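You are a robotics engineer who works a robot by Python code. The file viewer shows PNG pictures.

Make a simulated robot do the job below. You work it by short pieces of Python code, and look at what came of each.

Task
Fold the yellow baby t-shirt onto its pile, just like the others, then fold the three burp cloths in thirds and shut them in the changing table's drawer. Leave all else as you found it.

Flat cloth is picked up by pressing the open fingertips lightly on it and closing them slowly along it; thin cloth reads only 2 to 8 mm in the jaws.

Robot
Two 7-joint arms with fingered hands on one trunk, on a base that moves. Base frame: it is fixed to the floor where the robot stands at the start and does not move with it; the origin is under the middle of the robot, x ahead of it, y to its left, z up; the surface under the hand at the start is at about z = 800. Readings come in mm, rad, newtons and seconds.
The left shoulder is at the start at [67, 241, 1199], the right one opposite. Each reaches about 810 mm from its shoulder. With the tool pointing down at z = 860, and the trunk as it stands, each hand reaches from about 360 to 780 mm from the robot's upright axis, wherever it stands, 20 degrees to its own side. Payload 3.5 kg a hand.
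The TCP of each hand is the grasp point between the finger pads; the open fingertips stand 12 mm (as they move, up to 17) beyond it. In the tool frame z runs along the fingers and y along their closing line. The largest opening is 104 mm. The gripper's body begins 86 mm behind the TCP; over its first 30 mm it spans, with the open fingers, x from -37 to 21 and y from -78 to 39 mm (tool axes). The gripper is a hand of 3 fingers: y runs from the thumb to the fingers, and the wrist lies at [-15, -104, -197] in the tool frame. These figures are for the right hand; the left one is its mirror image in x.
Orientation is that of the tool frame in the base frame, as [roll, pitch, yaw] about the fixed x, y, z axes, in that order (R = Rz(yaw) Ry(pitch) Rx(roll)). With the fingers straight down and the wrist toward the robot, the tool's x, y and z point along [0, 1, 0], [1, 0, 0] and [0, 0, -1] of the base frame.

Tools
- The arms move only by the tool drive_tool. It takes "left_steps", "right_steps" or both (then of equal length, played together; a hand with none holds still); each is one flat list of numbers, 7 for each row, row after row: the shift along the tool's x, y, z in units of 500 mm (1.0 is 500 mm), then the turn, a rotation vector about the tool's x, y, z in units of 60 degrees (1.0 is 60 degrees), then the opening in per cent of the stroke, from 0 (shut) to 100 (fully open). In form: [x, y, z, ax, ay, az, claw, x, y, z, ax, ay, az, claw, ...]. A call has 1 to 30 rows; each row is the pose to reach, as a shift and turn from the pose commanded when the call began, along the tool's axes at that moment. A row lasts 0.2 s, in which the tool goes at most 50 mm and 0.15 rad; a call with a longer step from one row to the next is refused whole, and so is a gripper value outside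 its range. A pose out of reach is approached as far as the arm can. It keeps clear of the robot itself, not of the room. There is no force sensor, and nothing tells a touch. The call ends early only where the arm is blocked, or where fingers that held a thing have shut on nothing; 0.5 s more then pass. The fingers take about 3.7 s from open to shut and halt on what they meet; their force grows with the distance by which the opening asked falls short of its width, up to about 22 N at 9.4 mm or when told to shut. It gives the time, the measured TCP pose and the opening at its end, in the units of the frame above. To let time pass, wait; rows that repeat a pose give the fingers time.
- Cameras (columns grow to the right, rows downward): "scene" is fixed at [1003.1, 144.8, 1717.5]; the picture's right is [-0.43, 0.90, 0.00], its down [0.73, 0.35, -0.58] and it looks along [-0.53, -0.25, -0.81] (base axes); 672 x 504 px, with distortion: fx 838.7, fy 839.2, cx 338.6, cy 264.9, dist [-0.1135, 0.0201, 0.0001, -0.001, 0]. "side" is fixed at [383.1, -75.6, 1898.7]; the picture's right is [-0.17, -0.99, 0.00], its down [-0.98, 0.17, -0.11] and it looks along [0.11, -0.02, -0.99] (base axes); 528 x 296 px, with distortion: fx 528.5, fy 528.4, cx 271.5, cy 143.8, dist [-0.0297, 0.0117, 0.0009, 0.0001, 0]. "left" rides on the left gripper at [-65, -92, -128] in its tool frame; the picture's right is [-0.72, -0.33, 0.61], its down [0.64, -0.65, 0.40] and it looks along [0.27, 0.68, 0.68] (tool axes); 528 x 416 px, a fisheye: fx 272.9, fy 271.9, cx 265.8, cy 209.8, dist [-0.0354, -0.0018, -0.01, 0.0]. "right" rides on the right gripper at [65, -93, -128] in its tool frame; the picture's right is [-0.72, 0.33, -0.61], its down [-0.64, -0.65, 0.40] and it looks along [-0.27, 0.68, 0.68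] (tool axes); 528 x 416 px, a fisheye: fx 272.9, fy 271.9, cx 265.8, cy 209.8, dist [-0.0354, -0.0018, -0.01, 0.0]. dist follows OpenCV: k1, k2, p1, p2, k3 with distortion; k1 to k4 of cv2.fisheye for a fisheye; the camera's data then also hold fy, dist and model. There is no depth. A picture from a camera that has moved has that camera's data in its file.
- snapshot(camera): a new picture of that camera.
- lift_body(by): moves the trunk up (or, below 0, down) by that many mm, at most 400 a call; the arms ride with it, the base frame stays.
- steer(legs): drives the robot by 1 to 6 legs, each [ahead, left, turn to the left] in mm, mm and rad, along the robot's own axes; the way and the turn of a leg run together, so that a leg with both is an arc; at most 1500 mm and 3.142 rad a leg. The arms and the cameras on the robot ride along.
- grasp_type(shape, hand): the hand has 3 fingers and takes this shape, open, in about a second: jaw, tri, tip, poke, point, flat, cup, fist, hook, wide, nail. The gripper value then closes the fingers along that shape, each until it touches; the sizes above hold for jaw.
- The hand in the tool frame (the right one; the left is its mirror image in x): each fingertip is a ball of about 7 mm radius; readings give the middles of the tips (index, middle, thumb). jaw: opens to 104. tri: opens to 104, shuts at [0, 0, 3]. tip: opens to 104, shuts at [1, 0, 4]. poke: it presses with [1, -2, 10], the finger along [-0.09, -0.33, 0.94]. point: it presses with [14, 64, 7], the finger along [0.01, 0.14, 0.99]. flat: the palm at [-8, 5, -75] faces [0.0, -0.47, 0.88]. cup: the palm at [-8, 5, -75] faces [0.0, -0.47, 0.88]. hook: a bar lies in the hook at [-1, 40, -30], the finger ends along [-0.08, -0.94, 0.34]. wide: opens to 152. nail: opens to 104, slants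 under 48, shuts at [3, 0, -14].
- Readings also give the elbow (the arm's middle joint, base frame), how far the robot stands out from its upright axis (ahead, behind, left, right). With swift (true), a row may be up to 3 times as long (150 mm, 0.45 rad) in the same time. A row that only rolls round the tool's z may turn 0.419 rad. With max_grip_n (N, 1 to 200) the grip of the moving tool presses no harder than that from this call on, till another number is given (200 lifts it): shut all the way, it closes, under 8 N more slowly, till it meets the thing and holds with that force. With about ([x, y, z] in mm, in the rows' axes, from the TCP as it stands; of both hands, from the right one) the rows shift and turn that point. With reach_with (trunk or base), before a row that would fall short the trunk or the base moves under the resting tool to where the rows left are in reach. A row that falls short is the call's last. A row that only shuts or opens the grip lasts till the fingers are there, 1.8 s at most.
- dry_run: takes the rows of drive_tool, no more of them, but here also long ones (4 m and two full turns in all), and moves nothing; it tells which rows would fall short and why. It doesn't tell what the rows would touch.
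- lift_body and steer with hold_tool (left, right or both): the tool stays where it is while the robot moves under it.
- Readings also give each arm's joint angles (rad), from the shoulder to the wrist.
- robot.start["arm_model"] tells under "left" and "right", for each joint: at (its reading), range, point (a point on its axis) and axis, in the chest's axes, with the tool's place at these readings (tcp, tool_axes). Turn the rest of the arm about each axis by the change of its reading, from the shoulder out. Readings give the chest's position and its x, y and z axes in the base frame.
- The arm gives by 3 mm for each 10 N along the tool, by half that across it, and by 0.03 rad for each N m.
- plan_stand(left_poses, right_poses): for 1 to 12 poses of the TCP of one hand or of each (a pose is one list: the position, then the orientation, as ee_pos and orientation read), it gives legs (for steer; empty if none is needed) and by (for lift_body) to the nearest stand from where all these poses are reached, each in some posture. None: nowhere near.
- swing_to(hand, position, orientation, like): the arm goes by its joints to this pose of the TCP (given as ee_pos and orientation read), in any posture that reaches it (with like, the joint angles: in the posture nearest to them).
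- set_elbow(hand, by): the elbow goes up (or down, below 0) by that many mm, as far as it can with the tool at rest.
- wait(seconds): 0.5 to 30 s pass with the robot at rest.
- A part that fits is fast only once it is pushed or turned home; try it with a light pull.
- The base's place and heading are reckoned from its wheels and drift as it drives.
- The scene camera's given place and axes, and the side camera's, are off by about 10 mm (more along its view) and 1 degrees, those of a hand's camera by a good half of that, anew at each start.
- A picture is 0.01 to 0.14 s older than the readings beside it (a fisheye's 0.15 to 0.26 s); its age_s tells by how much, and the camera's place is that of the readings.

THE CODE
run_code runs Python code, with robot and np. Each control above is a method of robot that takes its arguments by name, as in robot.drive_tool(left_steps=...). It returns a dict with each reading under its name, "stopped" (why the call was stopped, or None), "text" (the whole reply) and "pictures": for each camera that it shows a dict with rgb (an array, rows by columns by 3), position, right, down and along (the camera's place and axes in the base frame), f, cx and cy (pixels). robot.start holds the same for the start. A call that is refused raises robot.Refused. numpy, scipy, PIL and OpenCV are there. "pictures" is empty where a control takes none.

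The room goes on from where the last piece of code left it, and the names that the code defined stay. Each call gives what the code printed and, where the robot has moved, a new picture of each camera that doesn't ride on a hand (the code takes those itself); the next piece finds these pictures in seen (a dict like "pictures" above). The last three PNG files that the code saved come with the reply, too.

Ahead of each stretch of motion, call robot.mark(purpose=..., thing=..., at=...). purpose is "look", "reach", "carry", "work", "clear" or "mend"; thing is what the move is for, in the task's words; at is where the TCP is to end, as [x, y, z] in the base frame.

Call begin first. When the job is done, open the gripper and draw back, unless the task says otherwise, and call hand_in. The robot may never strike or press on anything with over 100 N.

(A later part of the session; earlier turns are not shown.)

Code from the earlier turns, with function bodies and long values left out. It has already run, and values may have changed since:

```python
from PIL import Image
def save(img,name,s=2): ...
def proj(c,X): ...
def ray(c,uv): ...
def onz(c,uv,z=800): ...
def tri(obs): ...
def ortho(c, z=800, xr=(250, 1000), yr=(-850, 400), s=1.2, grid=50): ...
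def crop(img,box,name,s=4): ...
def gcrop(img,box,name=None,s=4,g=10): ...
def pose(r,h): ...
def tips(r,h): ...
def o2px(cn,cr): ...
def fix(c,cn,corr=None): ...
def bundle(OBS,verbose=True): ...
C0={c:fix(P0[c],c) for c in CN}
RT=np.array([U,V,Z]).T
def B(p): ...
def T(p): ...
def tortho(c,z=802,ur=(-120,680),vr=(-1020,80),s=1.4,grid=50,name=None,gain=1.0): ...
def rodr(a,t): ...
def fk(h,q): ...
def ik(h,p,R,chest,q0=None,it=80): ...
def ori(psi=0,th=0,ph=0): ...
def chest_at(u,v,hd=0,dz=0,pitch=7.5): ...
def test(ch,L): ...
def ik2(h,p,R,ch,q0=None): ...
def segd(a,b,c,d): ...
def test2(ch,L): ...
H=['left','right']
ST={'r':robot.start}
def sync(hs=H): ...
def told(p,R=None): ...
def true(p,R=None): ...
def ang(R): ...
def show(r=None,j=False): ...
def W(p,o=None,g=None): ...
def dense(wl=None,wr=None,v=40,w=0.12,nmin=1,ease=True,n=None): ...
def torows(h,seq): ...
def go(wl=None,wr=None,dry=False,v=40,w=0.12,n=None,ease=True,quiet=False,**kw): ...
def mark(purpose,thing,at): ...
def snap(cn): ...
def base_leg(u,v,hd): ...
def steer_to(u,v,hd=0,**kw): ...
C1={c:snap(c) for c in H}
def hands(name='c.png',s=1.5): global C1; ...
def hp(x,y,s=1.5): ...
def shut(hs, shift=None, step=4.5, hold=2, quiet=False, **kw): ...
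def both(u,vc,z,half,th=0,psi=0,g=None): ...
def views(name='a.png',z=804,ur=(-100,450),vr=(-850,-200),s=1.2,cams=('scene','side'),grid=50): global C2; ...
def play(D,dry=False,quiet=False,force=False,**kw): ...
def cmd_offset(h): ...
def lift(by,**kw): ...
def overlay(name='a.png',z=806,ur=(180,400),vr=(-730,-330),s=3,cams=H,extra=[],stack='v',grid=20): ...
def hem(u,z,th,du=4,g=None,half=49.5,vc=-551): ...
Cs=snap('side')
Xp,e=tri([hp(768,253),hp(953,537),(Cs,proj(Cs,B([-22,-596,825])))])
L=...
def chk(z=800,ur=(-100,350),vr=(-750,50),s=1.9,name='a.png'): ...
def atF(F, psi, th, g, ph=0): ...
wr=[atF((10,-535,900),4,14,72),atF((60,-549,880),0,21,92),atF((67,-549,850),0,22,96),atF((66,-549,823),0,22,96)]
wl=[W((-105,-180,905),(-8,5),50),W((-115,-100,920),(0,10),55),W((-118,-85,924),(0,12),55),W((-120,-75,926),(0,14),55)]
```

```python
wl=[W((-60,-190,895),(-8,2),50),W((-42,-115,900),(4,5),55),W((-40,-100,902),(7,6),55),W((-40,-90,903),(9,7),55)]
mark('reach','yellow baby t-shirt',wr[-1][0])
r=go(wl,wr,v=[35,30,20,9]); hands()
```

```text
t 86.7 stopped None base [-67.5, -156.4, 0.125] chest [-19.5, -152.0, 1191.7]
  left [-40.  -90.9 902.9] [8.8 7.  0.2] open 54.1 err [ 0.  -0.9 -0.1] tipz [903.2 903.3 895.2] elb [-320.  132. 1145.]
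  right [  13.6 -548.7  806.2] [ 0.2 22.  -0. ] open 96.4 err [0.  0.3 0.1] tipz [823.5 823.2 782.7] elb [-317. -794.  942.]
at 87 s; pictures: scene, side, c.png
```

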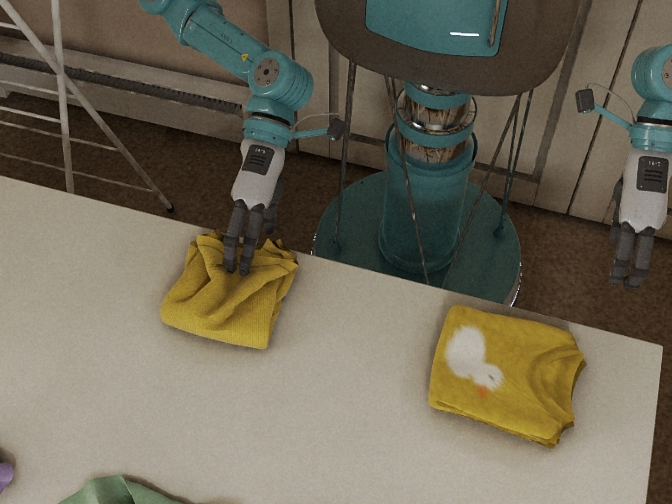

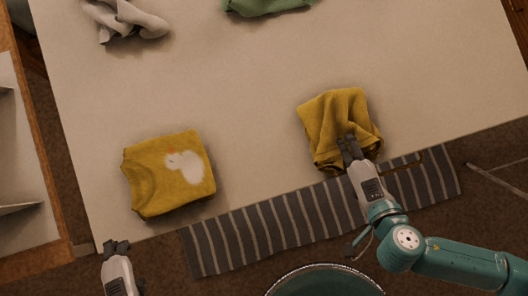

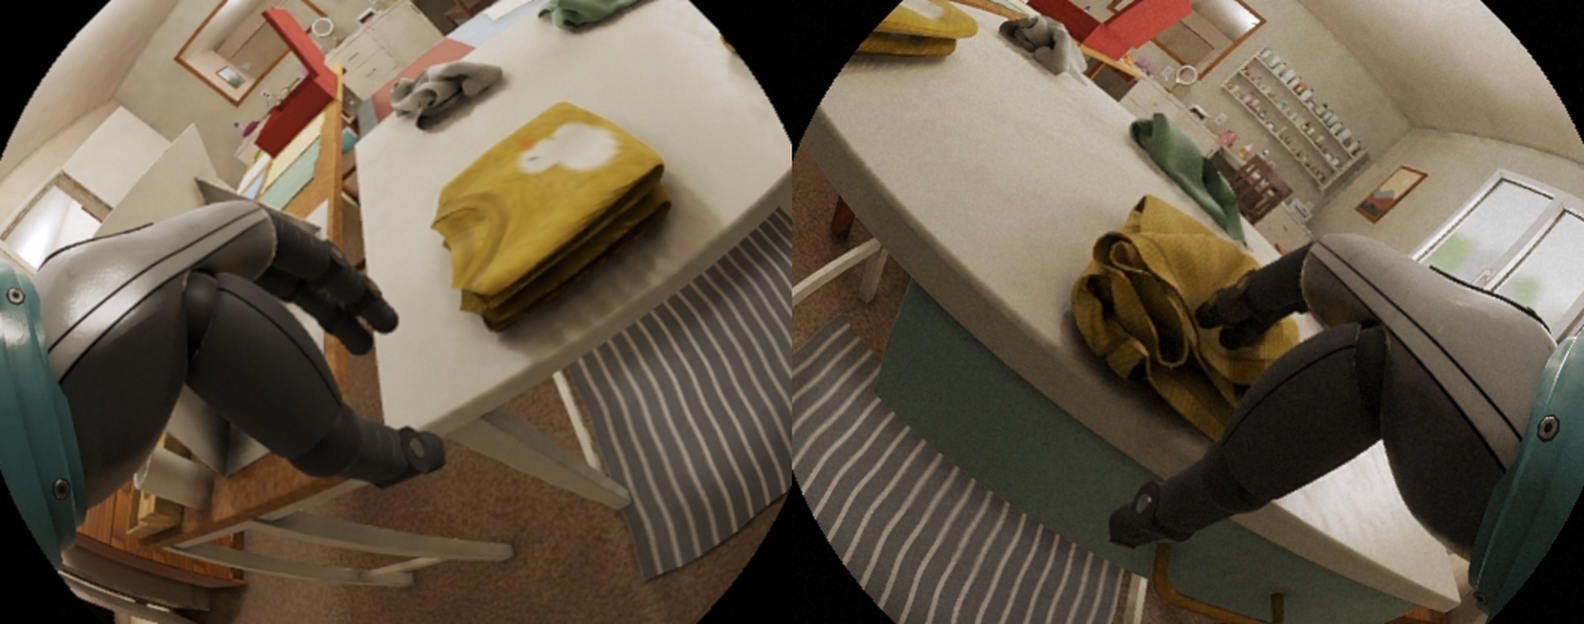

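```python
C_side_left=C1['left']
mark('work','yellow baby t-shirt',(-45,-549,802))
r=go(None,[atF((65,-549,819),0,22,96),atF((35,-549,819),0,24,96),atF((8,-549,819),0,27,96)],v=[5,11,11]); hands()
crop(snap('scene')['rgb'],(100,130,380,380),'b.png',5)
```

```text
t 88.6 stopped None base [-67.4, -156.4, 0.125] chest [-19.5, -151.9, 1192.0]
  left [-39.6 -91.6 903.2] [8.8 7.  0.2] open 54.1 err [ 0.4 -1.6  0.2] tipz [903.5 903.6 895.5] elb [-319.  131. 1145.]
  right [ -42.9 -548.6  797.3] [ 0.1 26.7  0.1] open 96.4 err [-0.1  0.4 -0.3] tipz [818.8 818.4 769.8] elb [-365. -807.  939.]
at 89 s; pictures: scene, side, c.png, b.png
```

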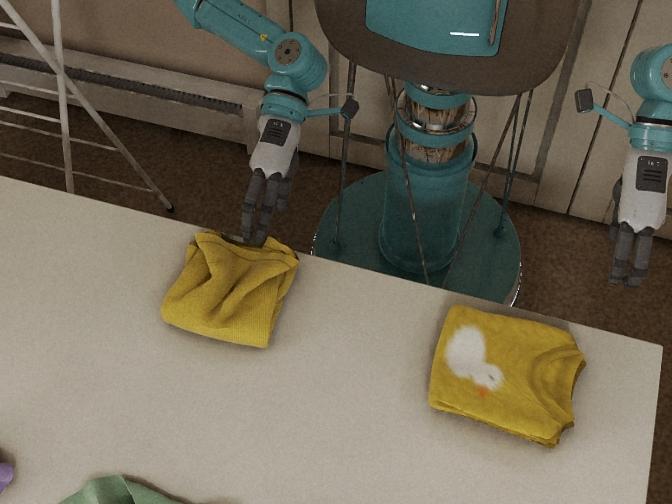

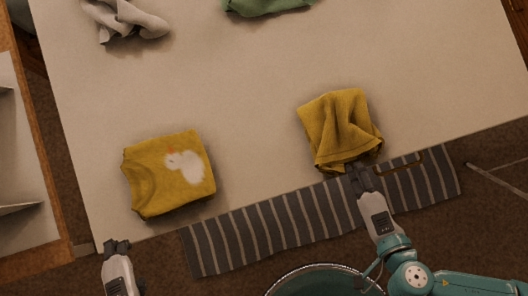

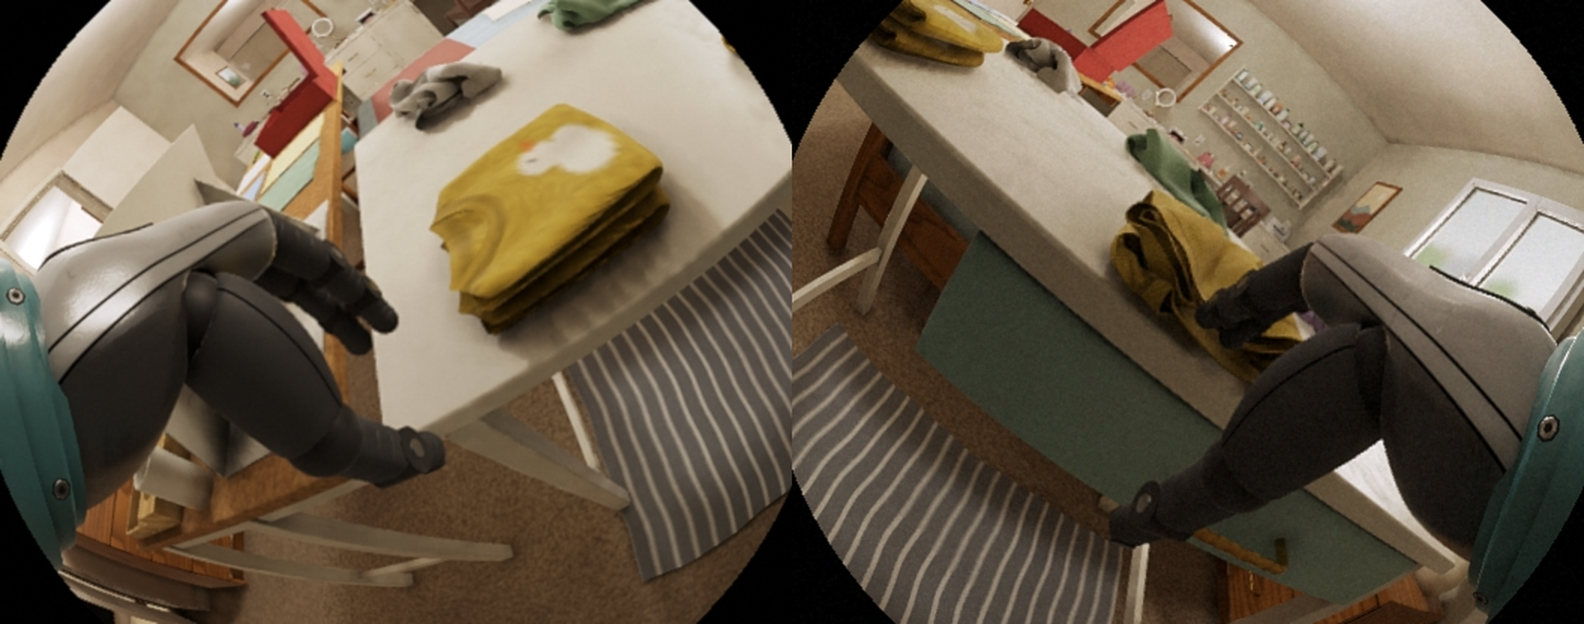

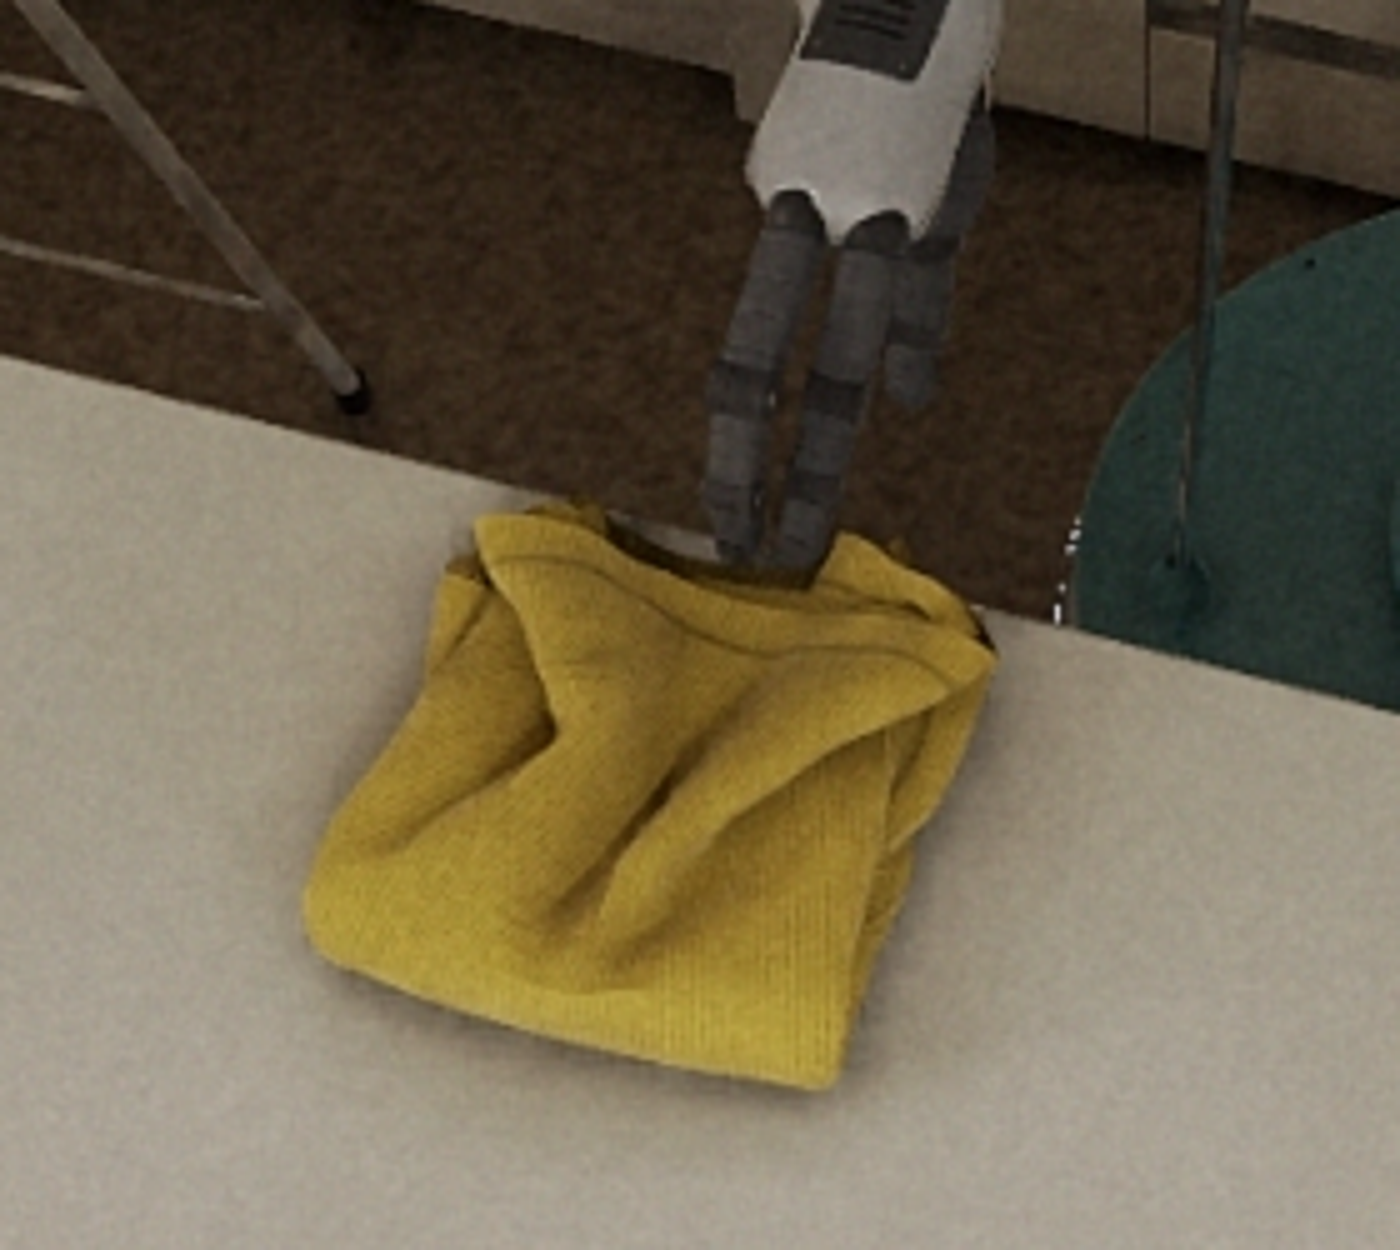

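```python
mark('mend','yellow baby t-shirt',(12,-549,797))
r=go(None,[atF((6,-549,848),0,25,96),atF((35,-549,866),0,23,96),atF((66,-549,850),0,22,96),atF((67,-549,825),0,22,96),atF((66,-549,813),0,22,96)],v=[20,25,25,14,6]); hands()
```

```text
t 91.1 stopped None base [-67.4, -156.4, 0.125] chest [-19.7, -151.9, 1191.8]
  left [-39.8 -91.6 903.1] [8.8 7.  0.2] open 54.1 err [ 0.2 -1.6  0.1] tipz [903.4 903.5 895.4] elb [-319.  131. 1145.]
  right [  13.4 -548.8  797.4] [ 0.3 22.4 -0.1] open 96.6 err [-0.1  0.2  1.3] tipz [814.9 815.2 773.6] elb [-321. -791.  940.]
at 91 s; pictures: scene, side, c.png
```

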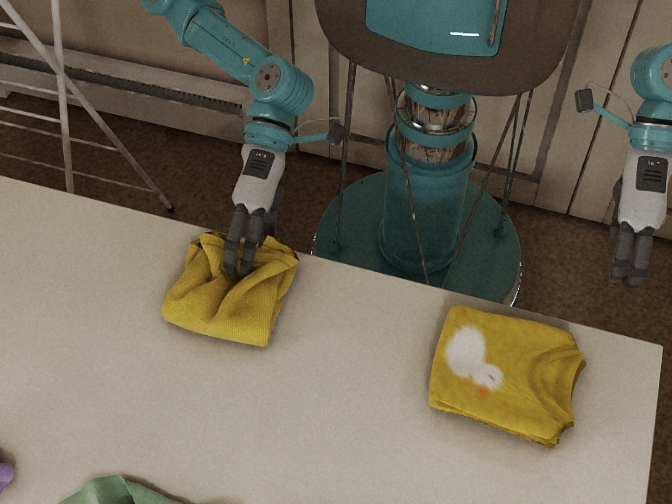

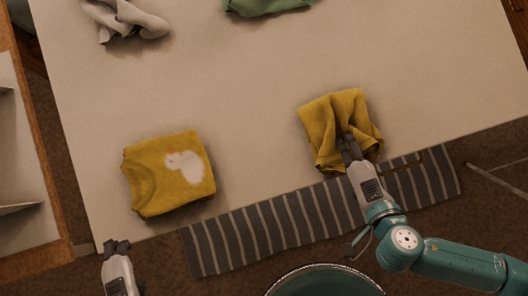

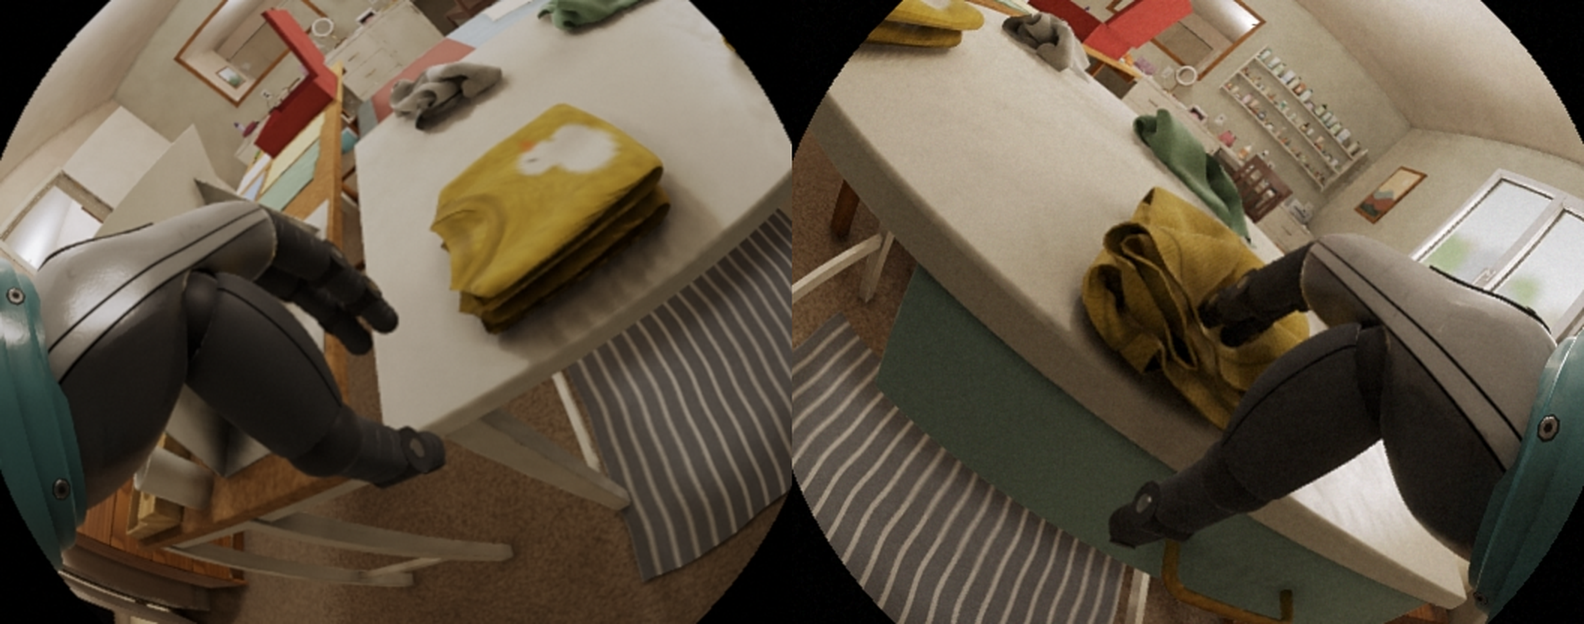

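```python
mark('work','yellow baby t-shirt',(-45,-549,795))
r=go(None,[atF((38,-549,813),0,23,96)],v=9); hands()
crop(snap('scene')['rgb'],(100,130,380,380),'b.png',5)
```

```text
t 92.5 stopped None base [-67.4, -156.4, 0.125] chest [-19.6, -151.9, 1191.7]
  left [-39.7 -91.6 903.2] [8.8 7.  0.2] open 54.1 err [ 0.3 -1.6  0.2] tipz [903.5 903.6 895.5] elb [-319.  131. 1145.]
  right [ -12.9 -548.7  796.5] [ 0.3 23.4 -0.1] open 95.9 err [1.3 0.3 1.3] tipz [815.  815.3 771.8] elb [-342. -798.  938.]
at 93 s; pictures: scene, side, c.png, b.png
```

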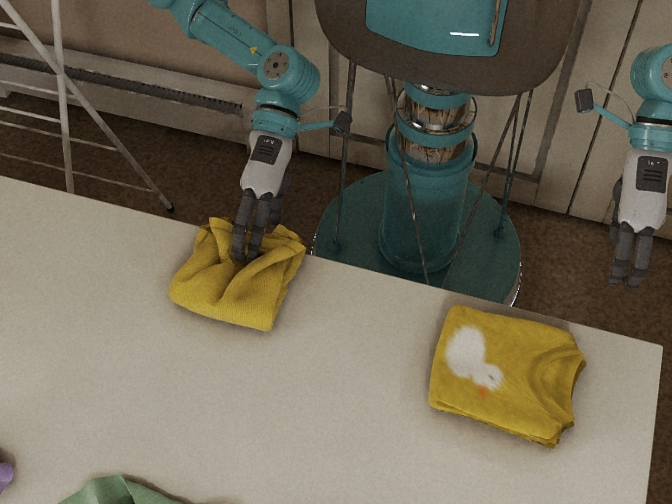

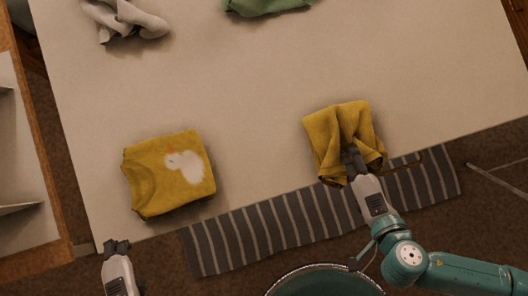

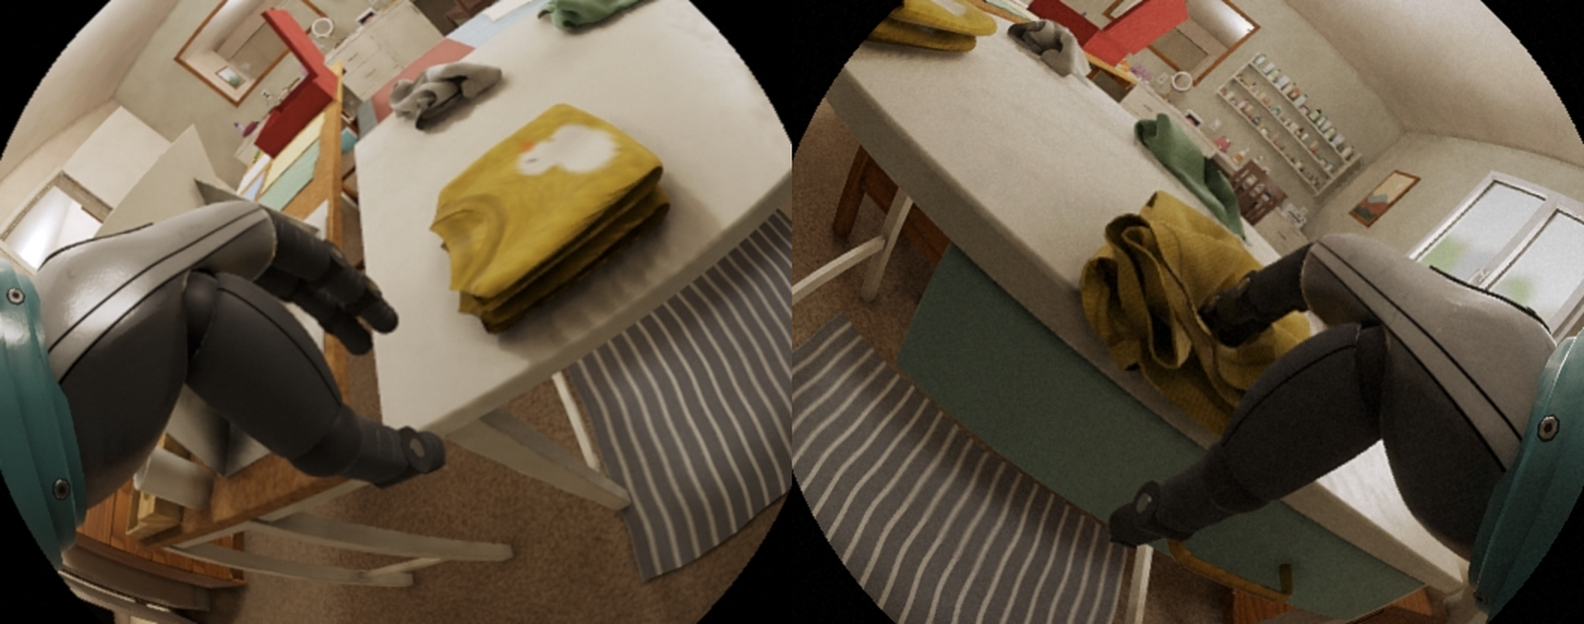

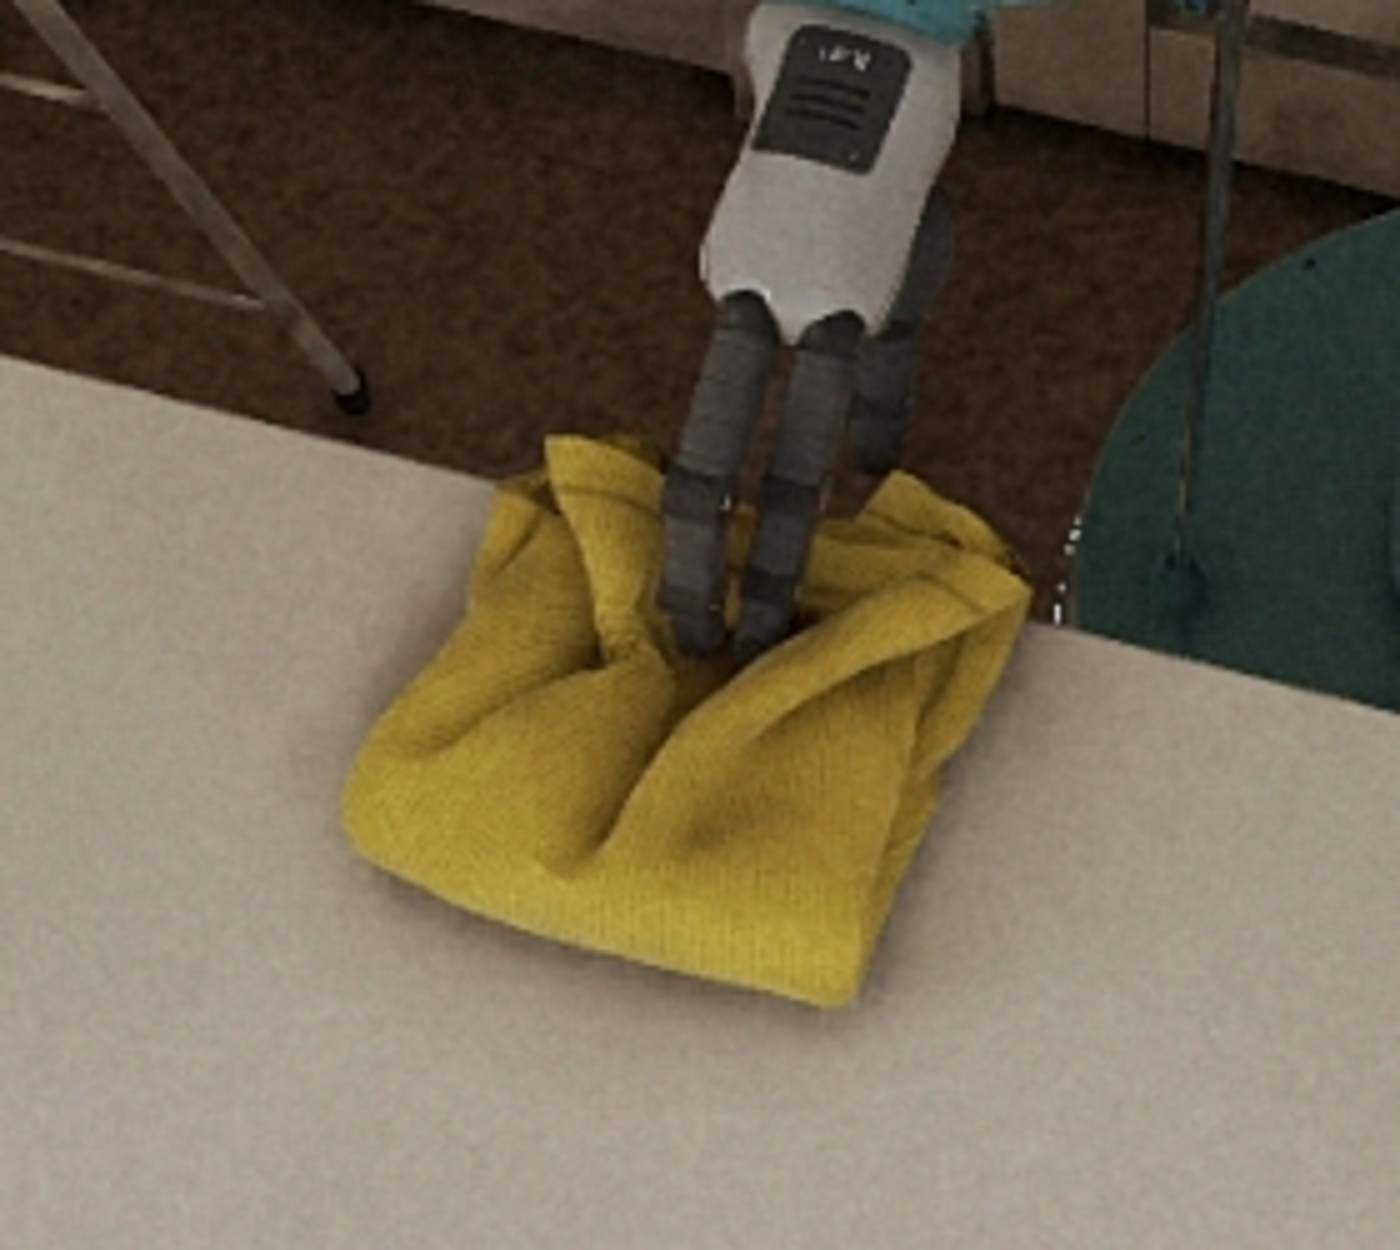

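```python
r=go(None,[atF((20,-549,813),0,32,90),atF((5,-549,813.5),0,43,76)],v=8,w=0.07); hands()
crop(snap('scene')['rgb'],(100,130,380,380),'b.png',5); show(j=True)
print(np.round(T(true(tips(ST['r'],'right'))),1))
```

```text
t 94.2 stopped None base [-67.4, -156.4, 0.125] chest [-19.5, -152.0, 1191.5]
  left [-39.7 -91.6 903.3] [8.8 7.  0.2] open 54.1 err [ 0.3 -1.6  0.3] tipz [903.6 903.7 895.6] elb [-319.  132. 1145.]
  right [ -30.8 -548.1  786.5] [-0.3 43.1  0.2] open 75.2 err [-0.1  0.9  0.8] tipz [813.7 815.1 755. ] elb [-390. -791.  927.]
t 94.2 stopped None base [-67.4, -156.4, 0.125] chest [-19.5, -152.0, 1191.5]
  left [-39.7 -91.6 903.3] [8.8 7.  0.2] open 54.1 err [ 0.3 -1.6  0.3] tipz [903.6 903.7 895.6] elb [-319.  132. 1145.]
     q [1.117, 1.375, -1.389, 2.428, 0.415, -1.22, 1.45] [[-5.5, 34.2, 3.9], [11.0, 35.0, 4.0], [0.0, -35.0, 3.4]]
  right [ -30.8 -548.1  786.5] [-0.3 43.1  0.2] open 75.2 err [-0.1  0.9  0.8] tipz [813.7 815.1 755. ] elb [-390. -791.  927.]
     q [0.133, 0.604, -0.998, 1.948, -1.148, -1.014, 1.641] [[6.2, 44.5, 4.4], [-10.9, 46.7, 4.5], [0.1, -42.5, 3.3]]
[[   4.7 -542.1  813.7]
 [   6.4 -559.2  815.1]
 [ -59.5 -547.9  755. ]]
at 95 s; pictures: scene, side, c.png, b.png
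```

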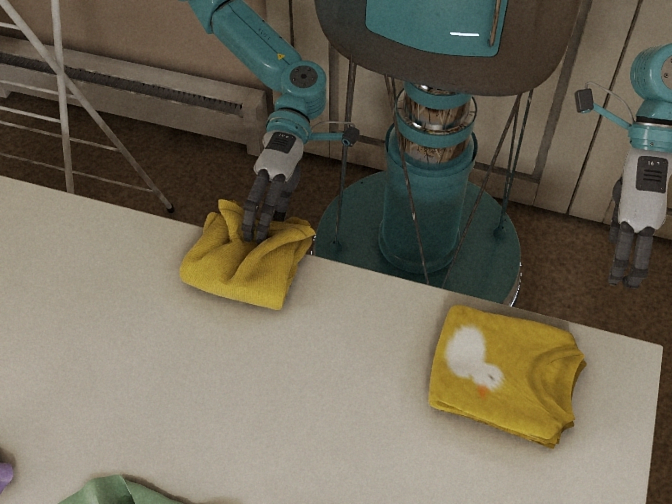

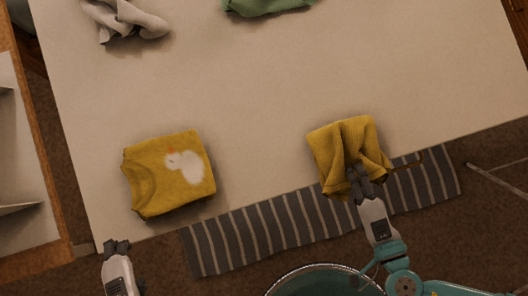

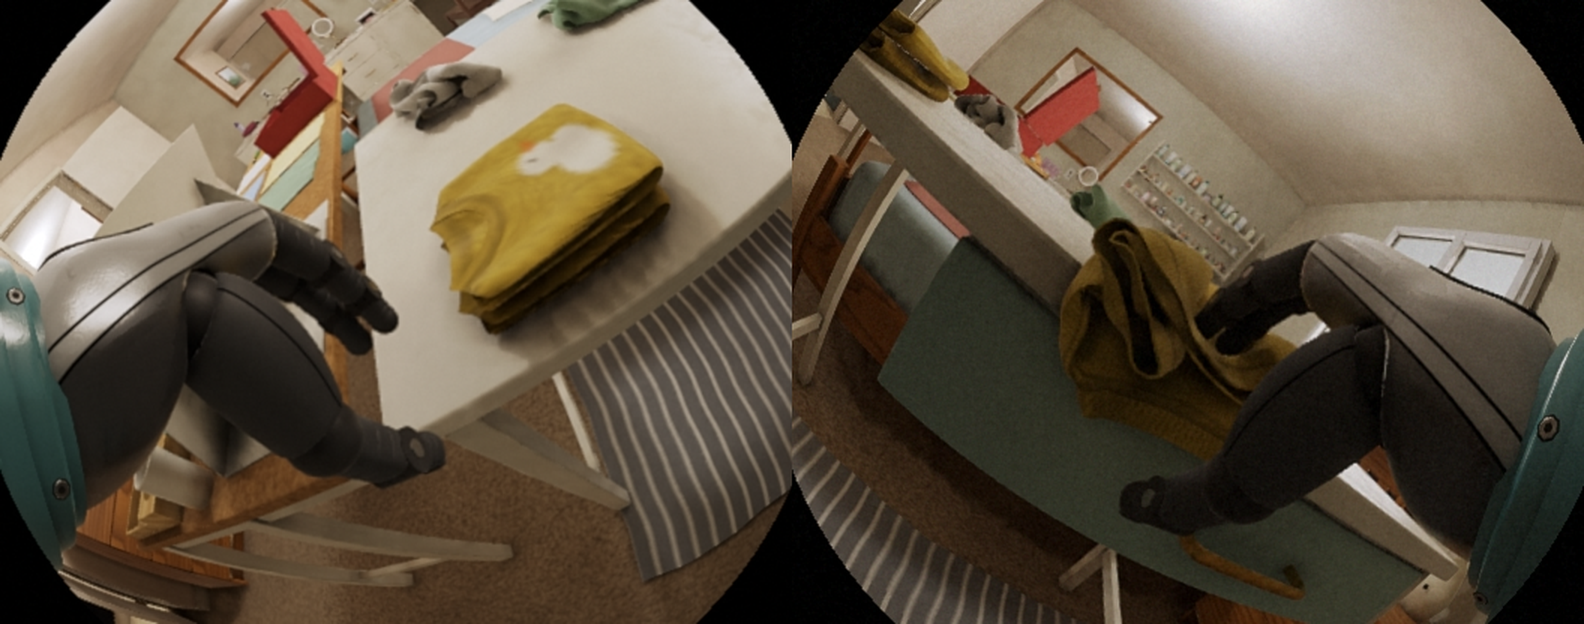

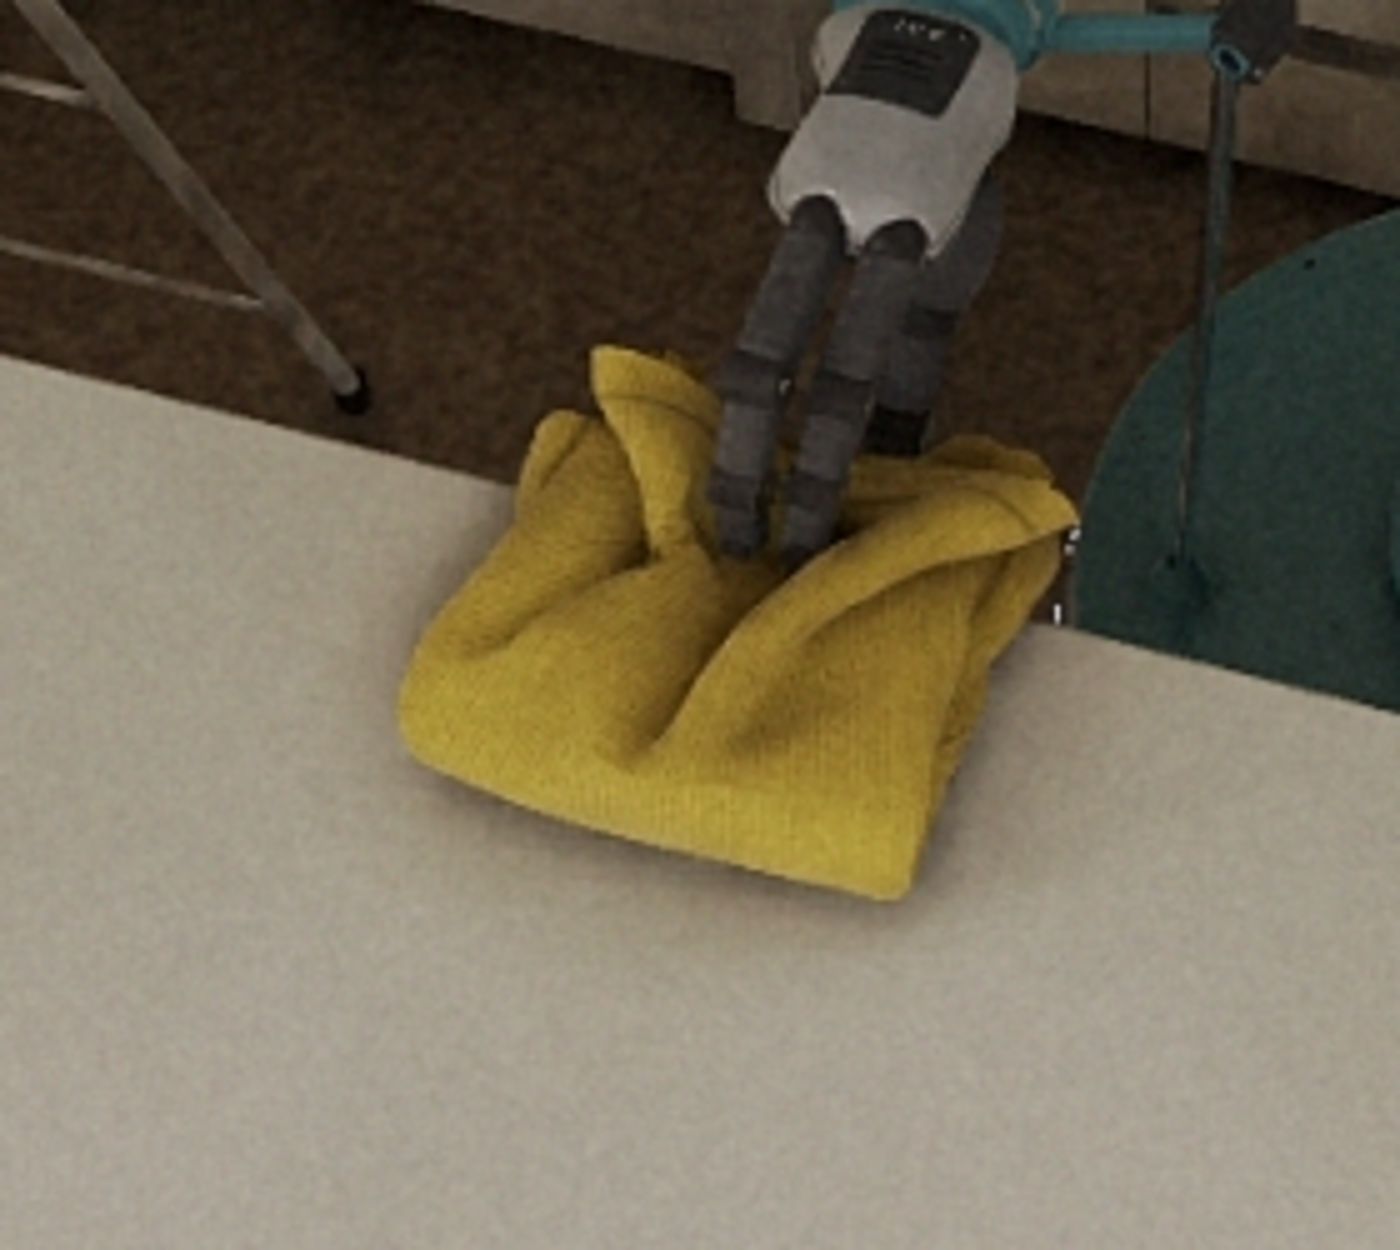

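```python
def onv(c,uv,v):
    d=ray(c,uv)[0]@RT; p=T(c['position']); return p+d*(v-p[1])/d[1]
def onu(c,uv,u):
    d=ray(c,uv)[0]@RT; p=T(c['position']); return p+d*(u-p[0])/d[0]
print(np.round(T(C1['right']['position'])))
print('corner',np.round(onv(*hp(1085,415),-507)))
for px in [(1150,430),(1180,441),(1215,457)]:
    print(px,[np.round(onv(*hp(*px),v)).tolist() for v in (-530,-540,-549,-560)])
```

```text
[-185. -480.  823.]
corner [ -76. -507.  777.]
(1150, 430) [[-64.0, -530.0, 782.0], [-40.0, -540.0, 773.0], [-18.0, -549.0, 766.0], [9.0, -560.0, 757.0]]
(1180, 441) [[-85.0, -530.0, 792.0], [-66.0, -540.0, 785.0], [-48.0, -549.0, 779.0], [-26.0, -560.0, 772.0]]
(1215, 457) [[-105.0, -530.0, 799.0], [-89.0, -540.0, 795.0], [-74.0, -549.0, 790.0], [-56.0, -560.0, 785.0]]
at 95 s; pictures: none, as the robot has not moved
```

```python
D=dense(None,[atF((5,-549,813.5),0,51,64),atF((4,-549,814),0,50,30),atF((1,-549,817),0,46,12)],v=8,w=0.07,ease=False)
p,R,g=D['right'][-1]; D['right']+= [(p,R,0)]*3
r=play(D); hands(); print(np.round(T(true(tips(ST['r'],'right'))),1))
```

```text
t 98.5 stopped None base [-67.5, -156.4, 0.125] chest [-19.6, -151.9, 1191.6]
  left [-39.8 -91.6 903.2] [8.8 7.  0.2] open 54.1 err [ 0.2 -1.6  0.2] tipz [903.5 903.6 895.5] elb [-319.  132. 1145.]
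  right [ -11.3 -548.3  812.1] [-0.2 46.   0.3] open 9.2 err [-0.4  0.7  1.7] tipz [815.4 817.8 806.6] elb [-382. -790.  927.]
[[  -2.3 -542.3  815.4]
 [  -1.3 -559.2  817.8]
 [ -15.1 -548.5  806.6]]
at 98 s; pictures: scene, side, c.png
```

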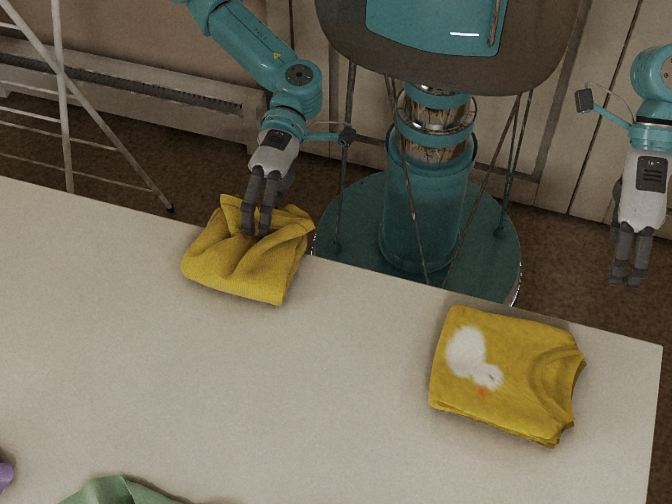

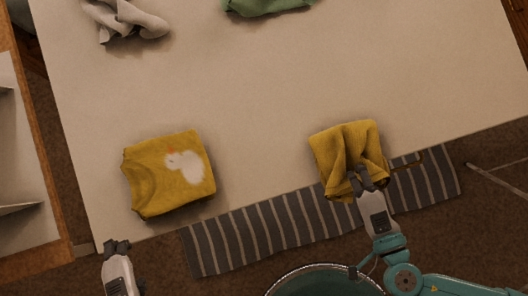

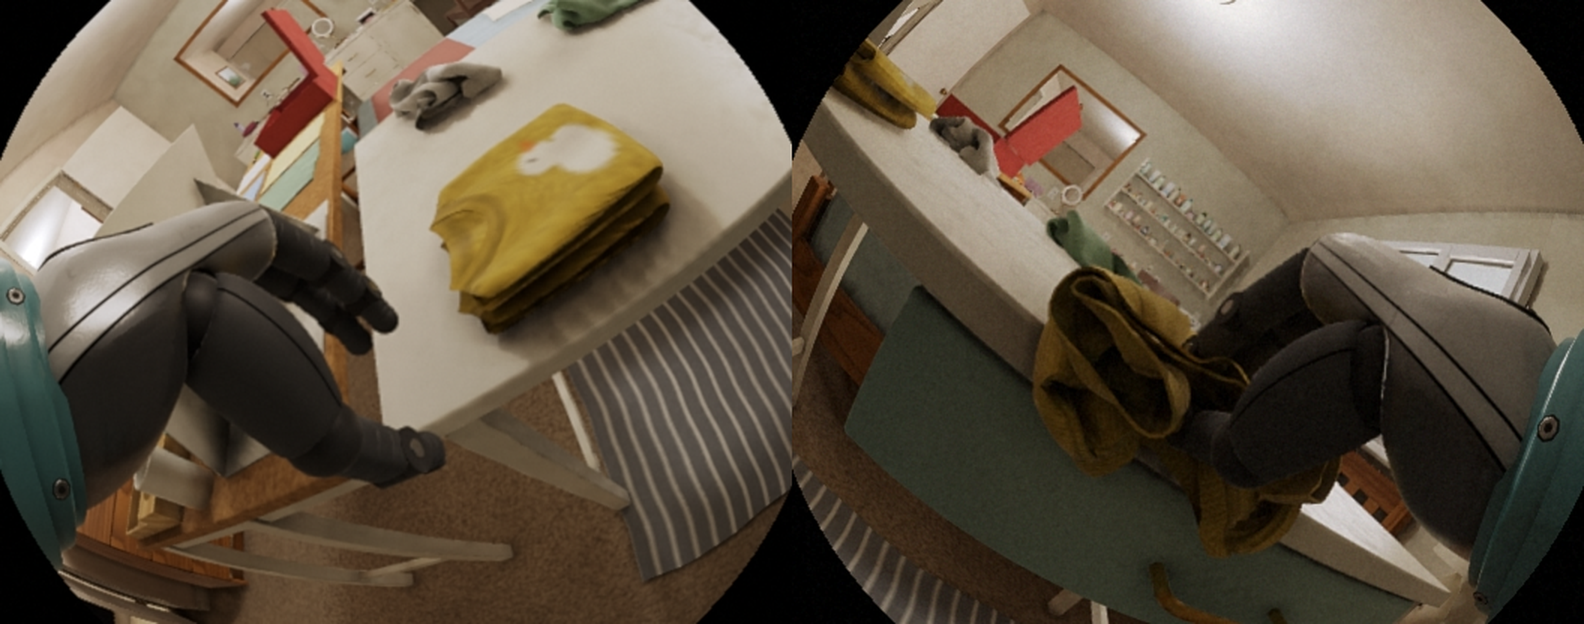

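```python
def bright(c,box,name,s=6,gam=0.55):
    im=(255*(c['rgb']/255.)**gam).astype(np.uint8); crop(im,box,name,s)
bright(C1['right'],(140,160,390,390),'a.png',5.5,0.5)
```

```text
at 98 s; pictures: a.png
```

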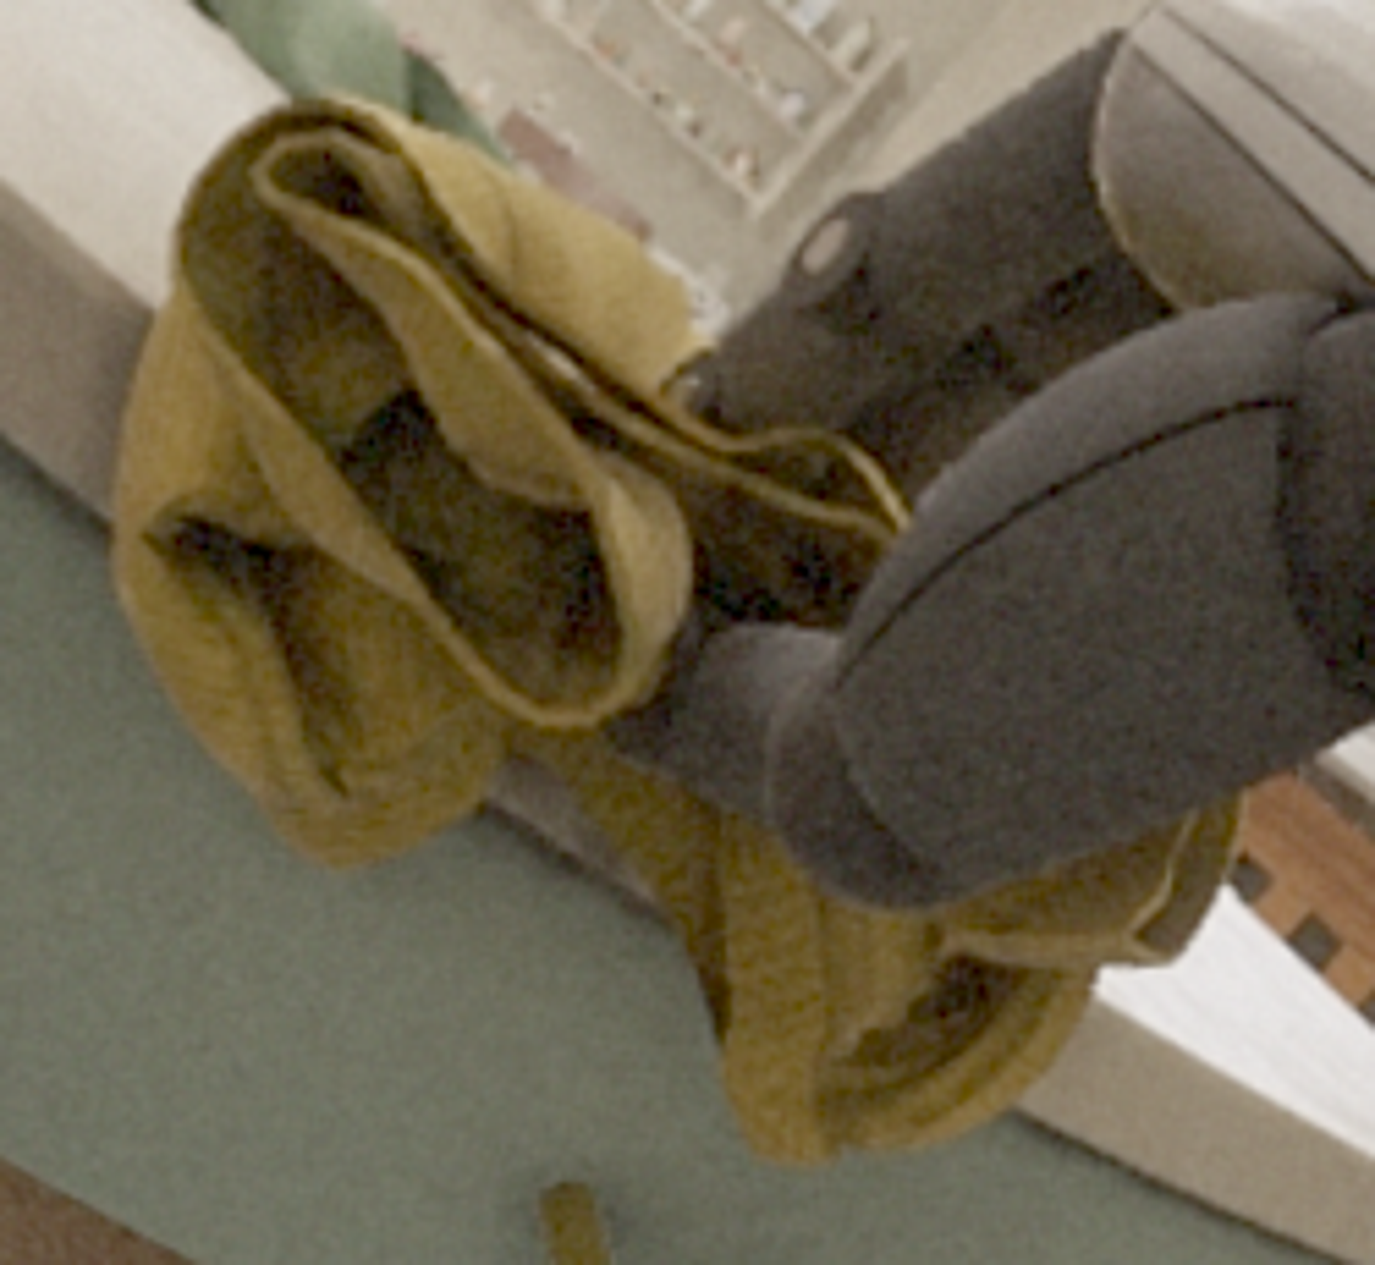

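```python
for nm,a,b in [('corner',(180,715),(351,780)),('divider',(130,607),(315,699))]:
    Xp,e=tri([(C0['side'],np.array(a)/3-.33),(C0['left'],np.array(b)/2-.25)]); print(nm,np.round(T(Xp)),e)
wr=[W((-9,-549,835),(0,42)),W((22,-549,890),(2,30)),W((70,-540,945),(12,16)),W((85,-520,975),(28,8))]
mark('carry','yellow baby t-shirt',(113,-165,875))
r=go(None,wr,v=[14,22,26,26]); hands(); crop(snap('scene')['rgb'],(100,100,380,380),'b.png',4.5); bright(C1['right'],(60,100,400,416),'a.png',4,0.7)
```

```text
corner [ 55.  65. 803.] [[0.0, -0.1], [-0.0, 0.1]]
divider [136.  78. 806.] [[0.0, -0.1], [-0.0, 0.1]]
t 101.4 stopped None base [-67.5, -156.4, 0.125] chest [-19.4, -152.0, 1191.4]
  left [-39.6 -91.8 903.1] [8.8 7.  0.2] open 54.1 err [ 0.4 -1.8  0.1] tipz [903.4 903.5 895.4] elb [-319.  132. 1145.]
  right [  85.2 -519.9  974.7] [27.8  8.   0. ] open 4.8 err [ 0.2  0.1 -0.3] tipz [972.2 972.9 971.6] elb [-186. -789. 1037.]
at 102 s; pictures: scene, side, c.png, b.png, a.png
```

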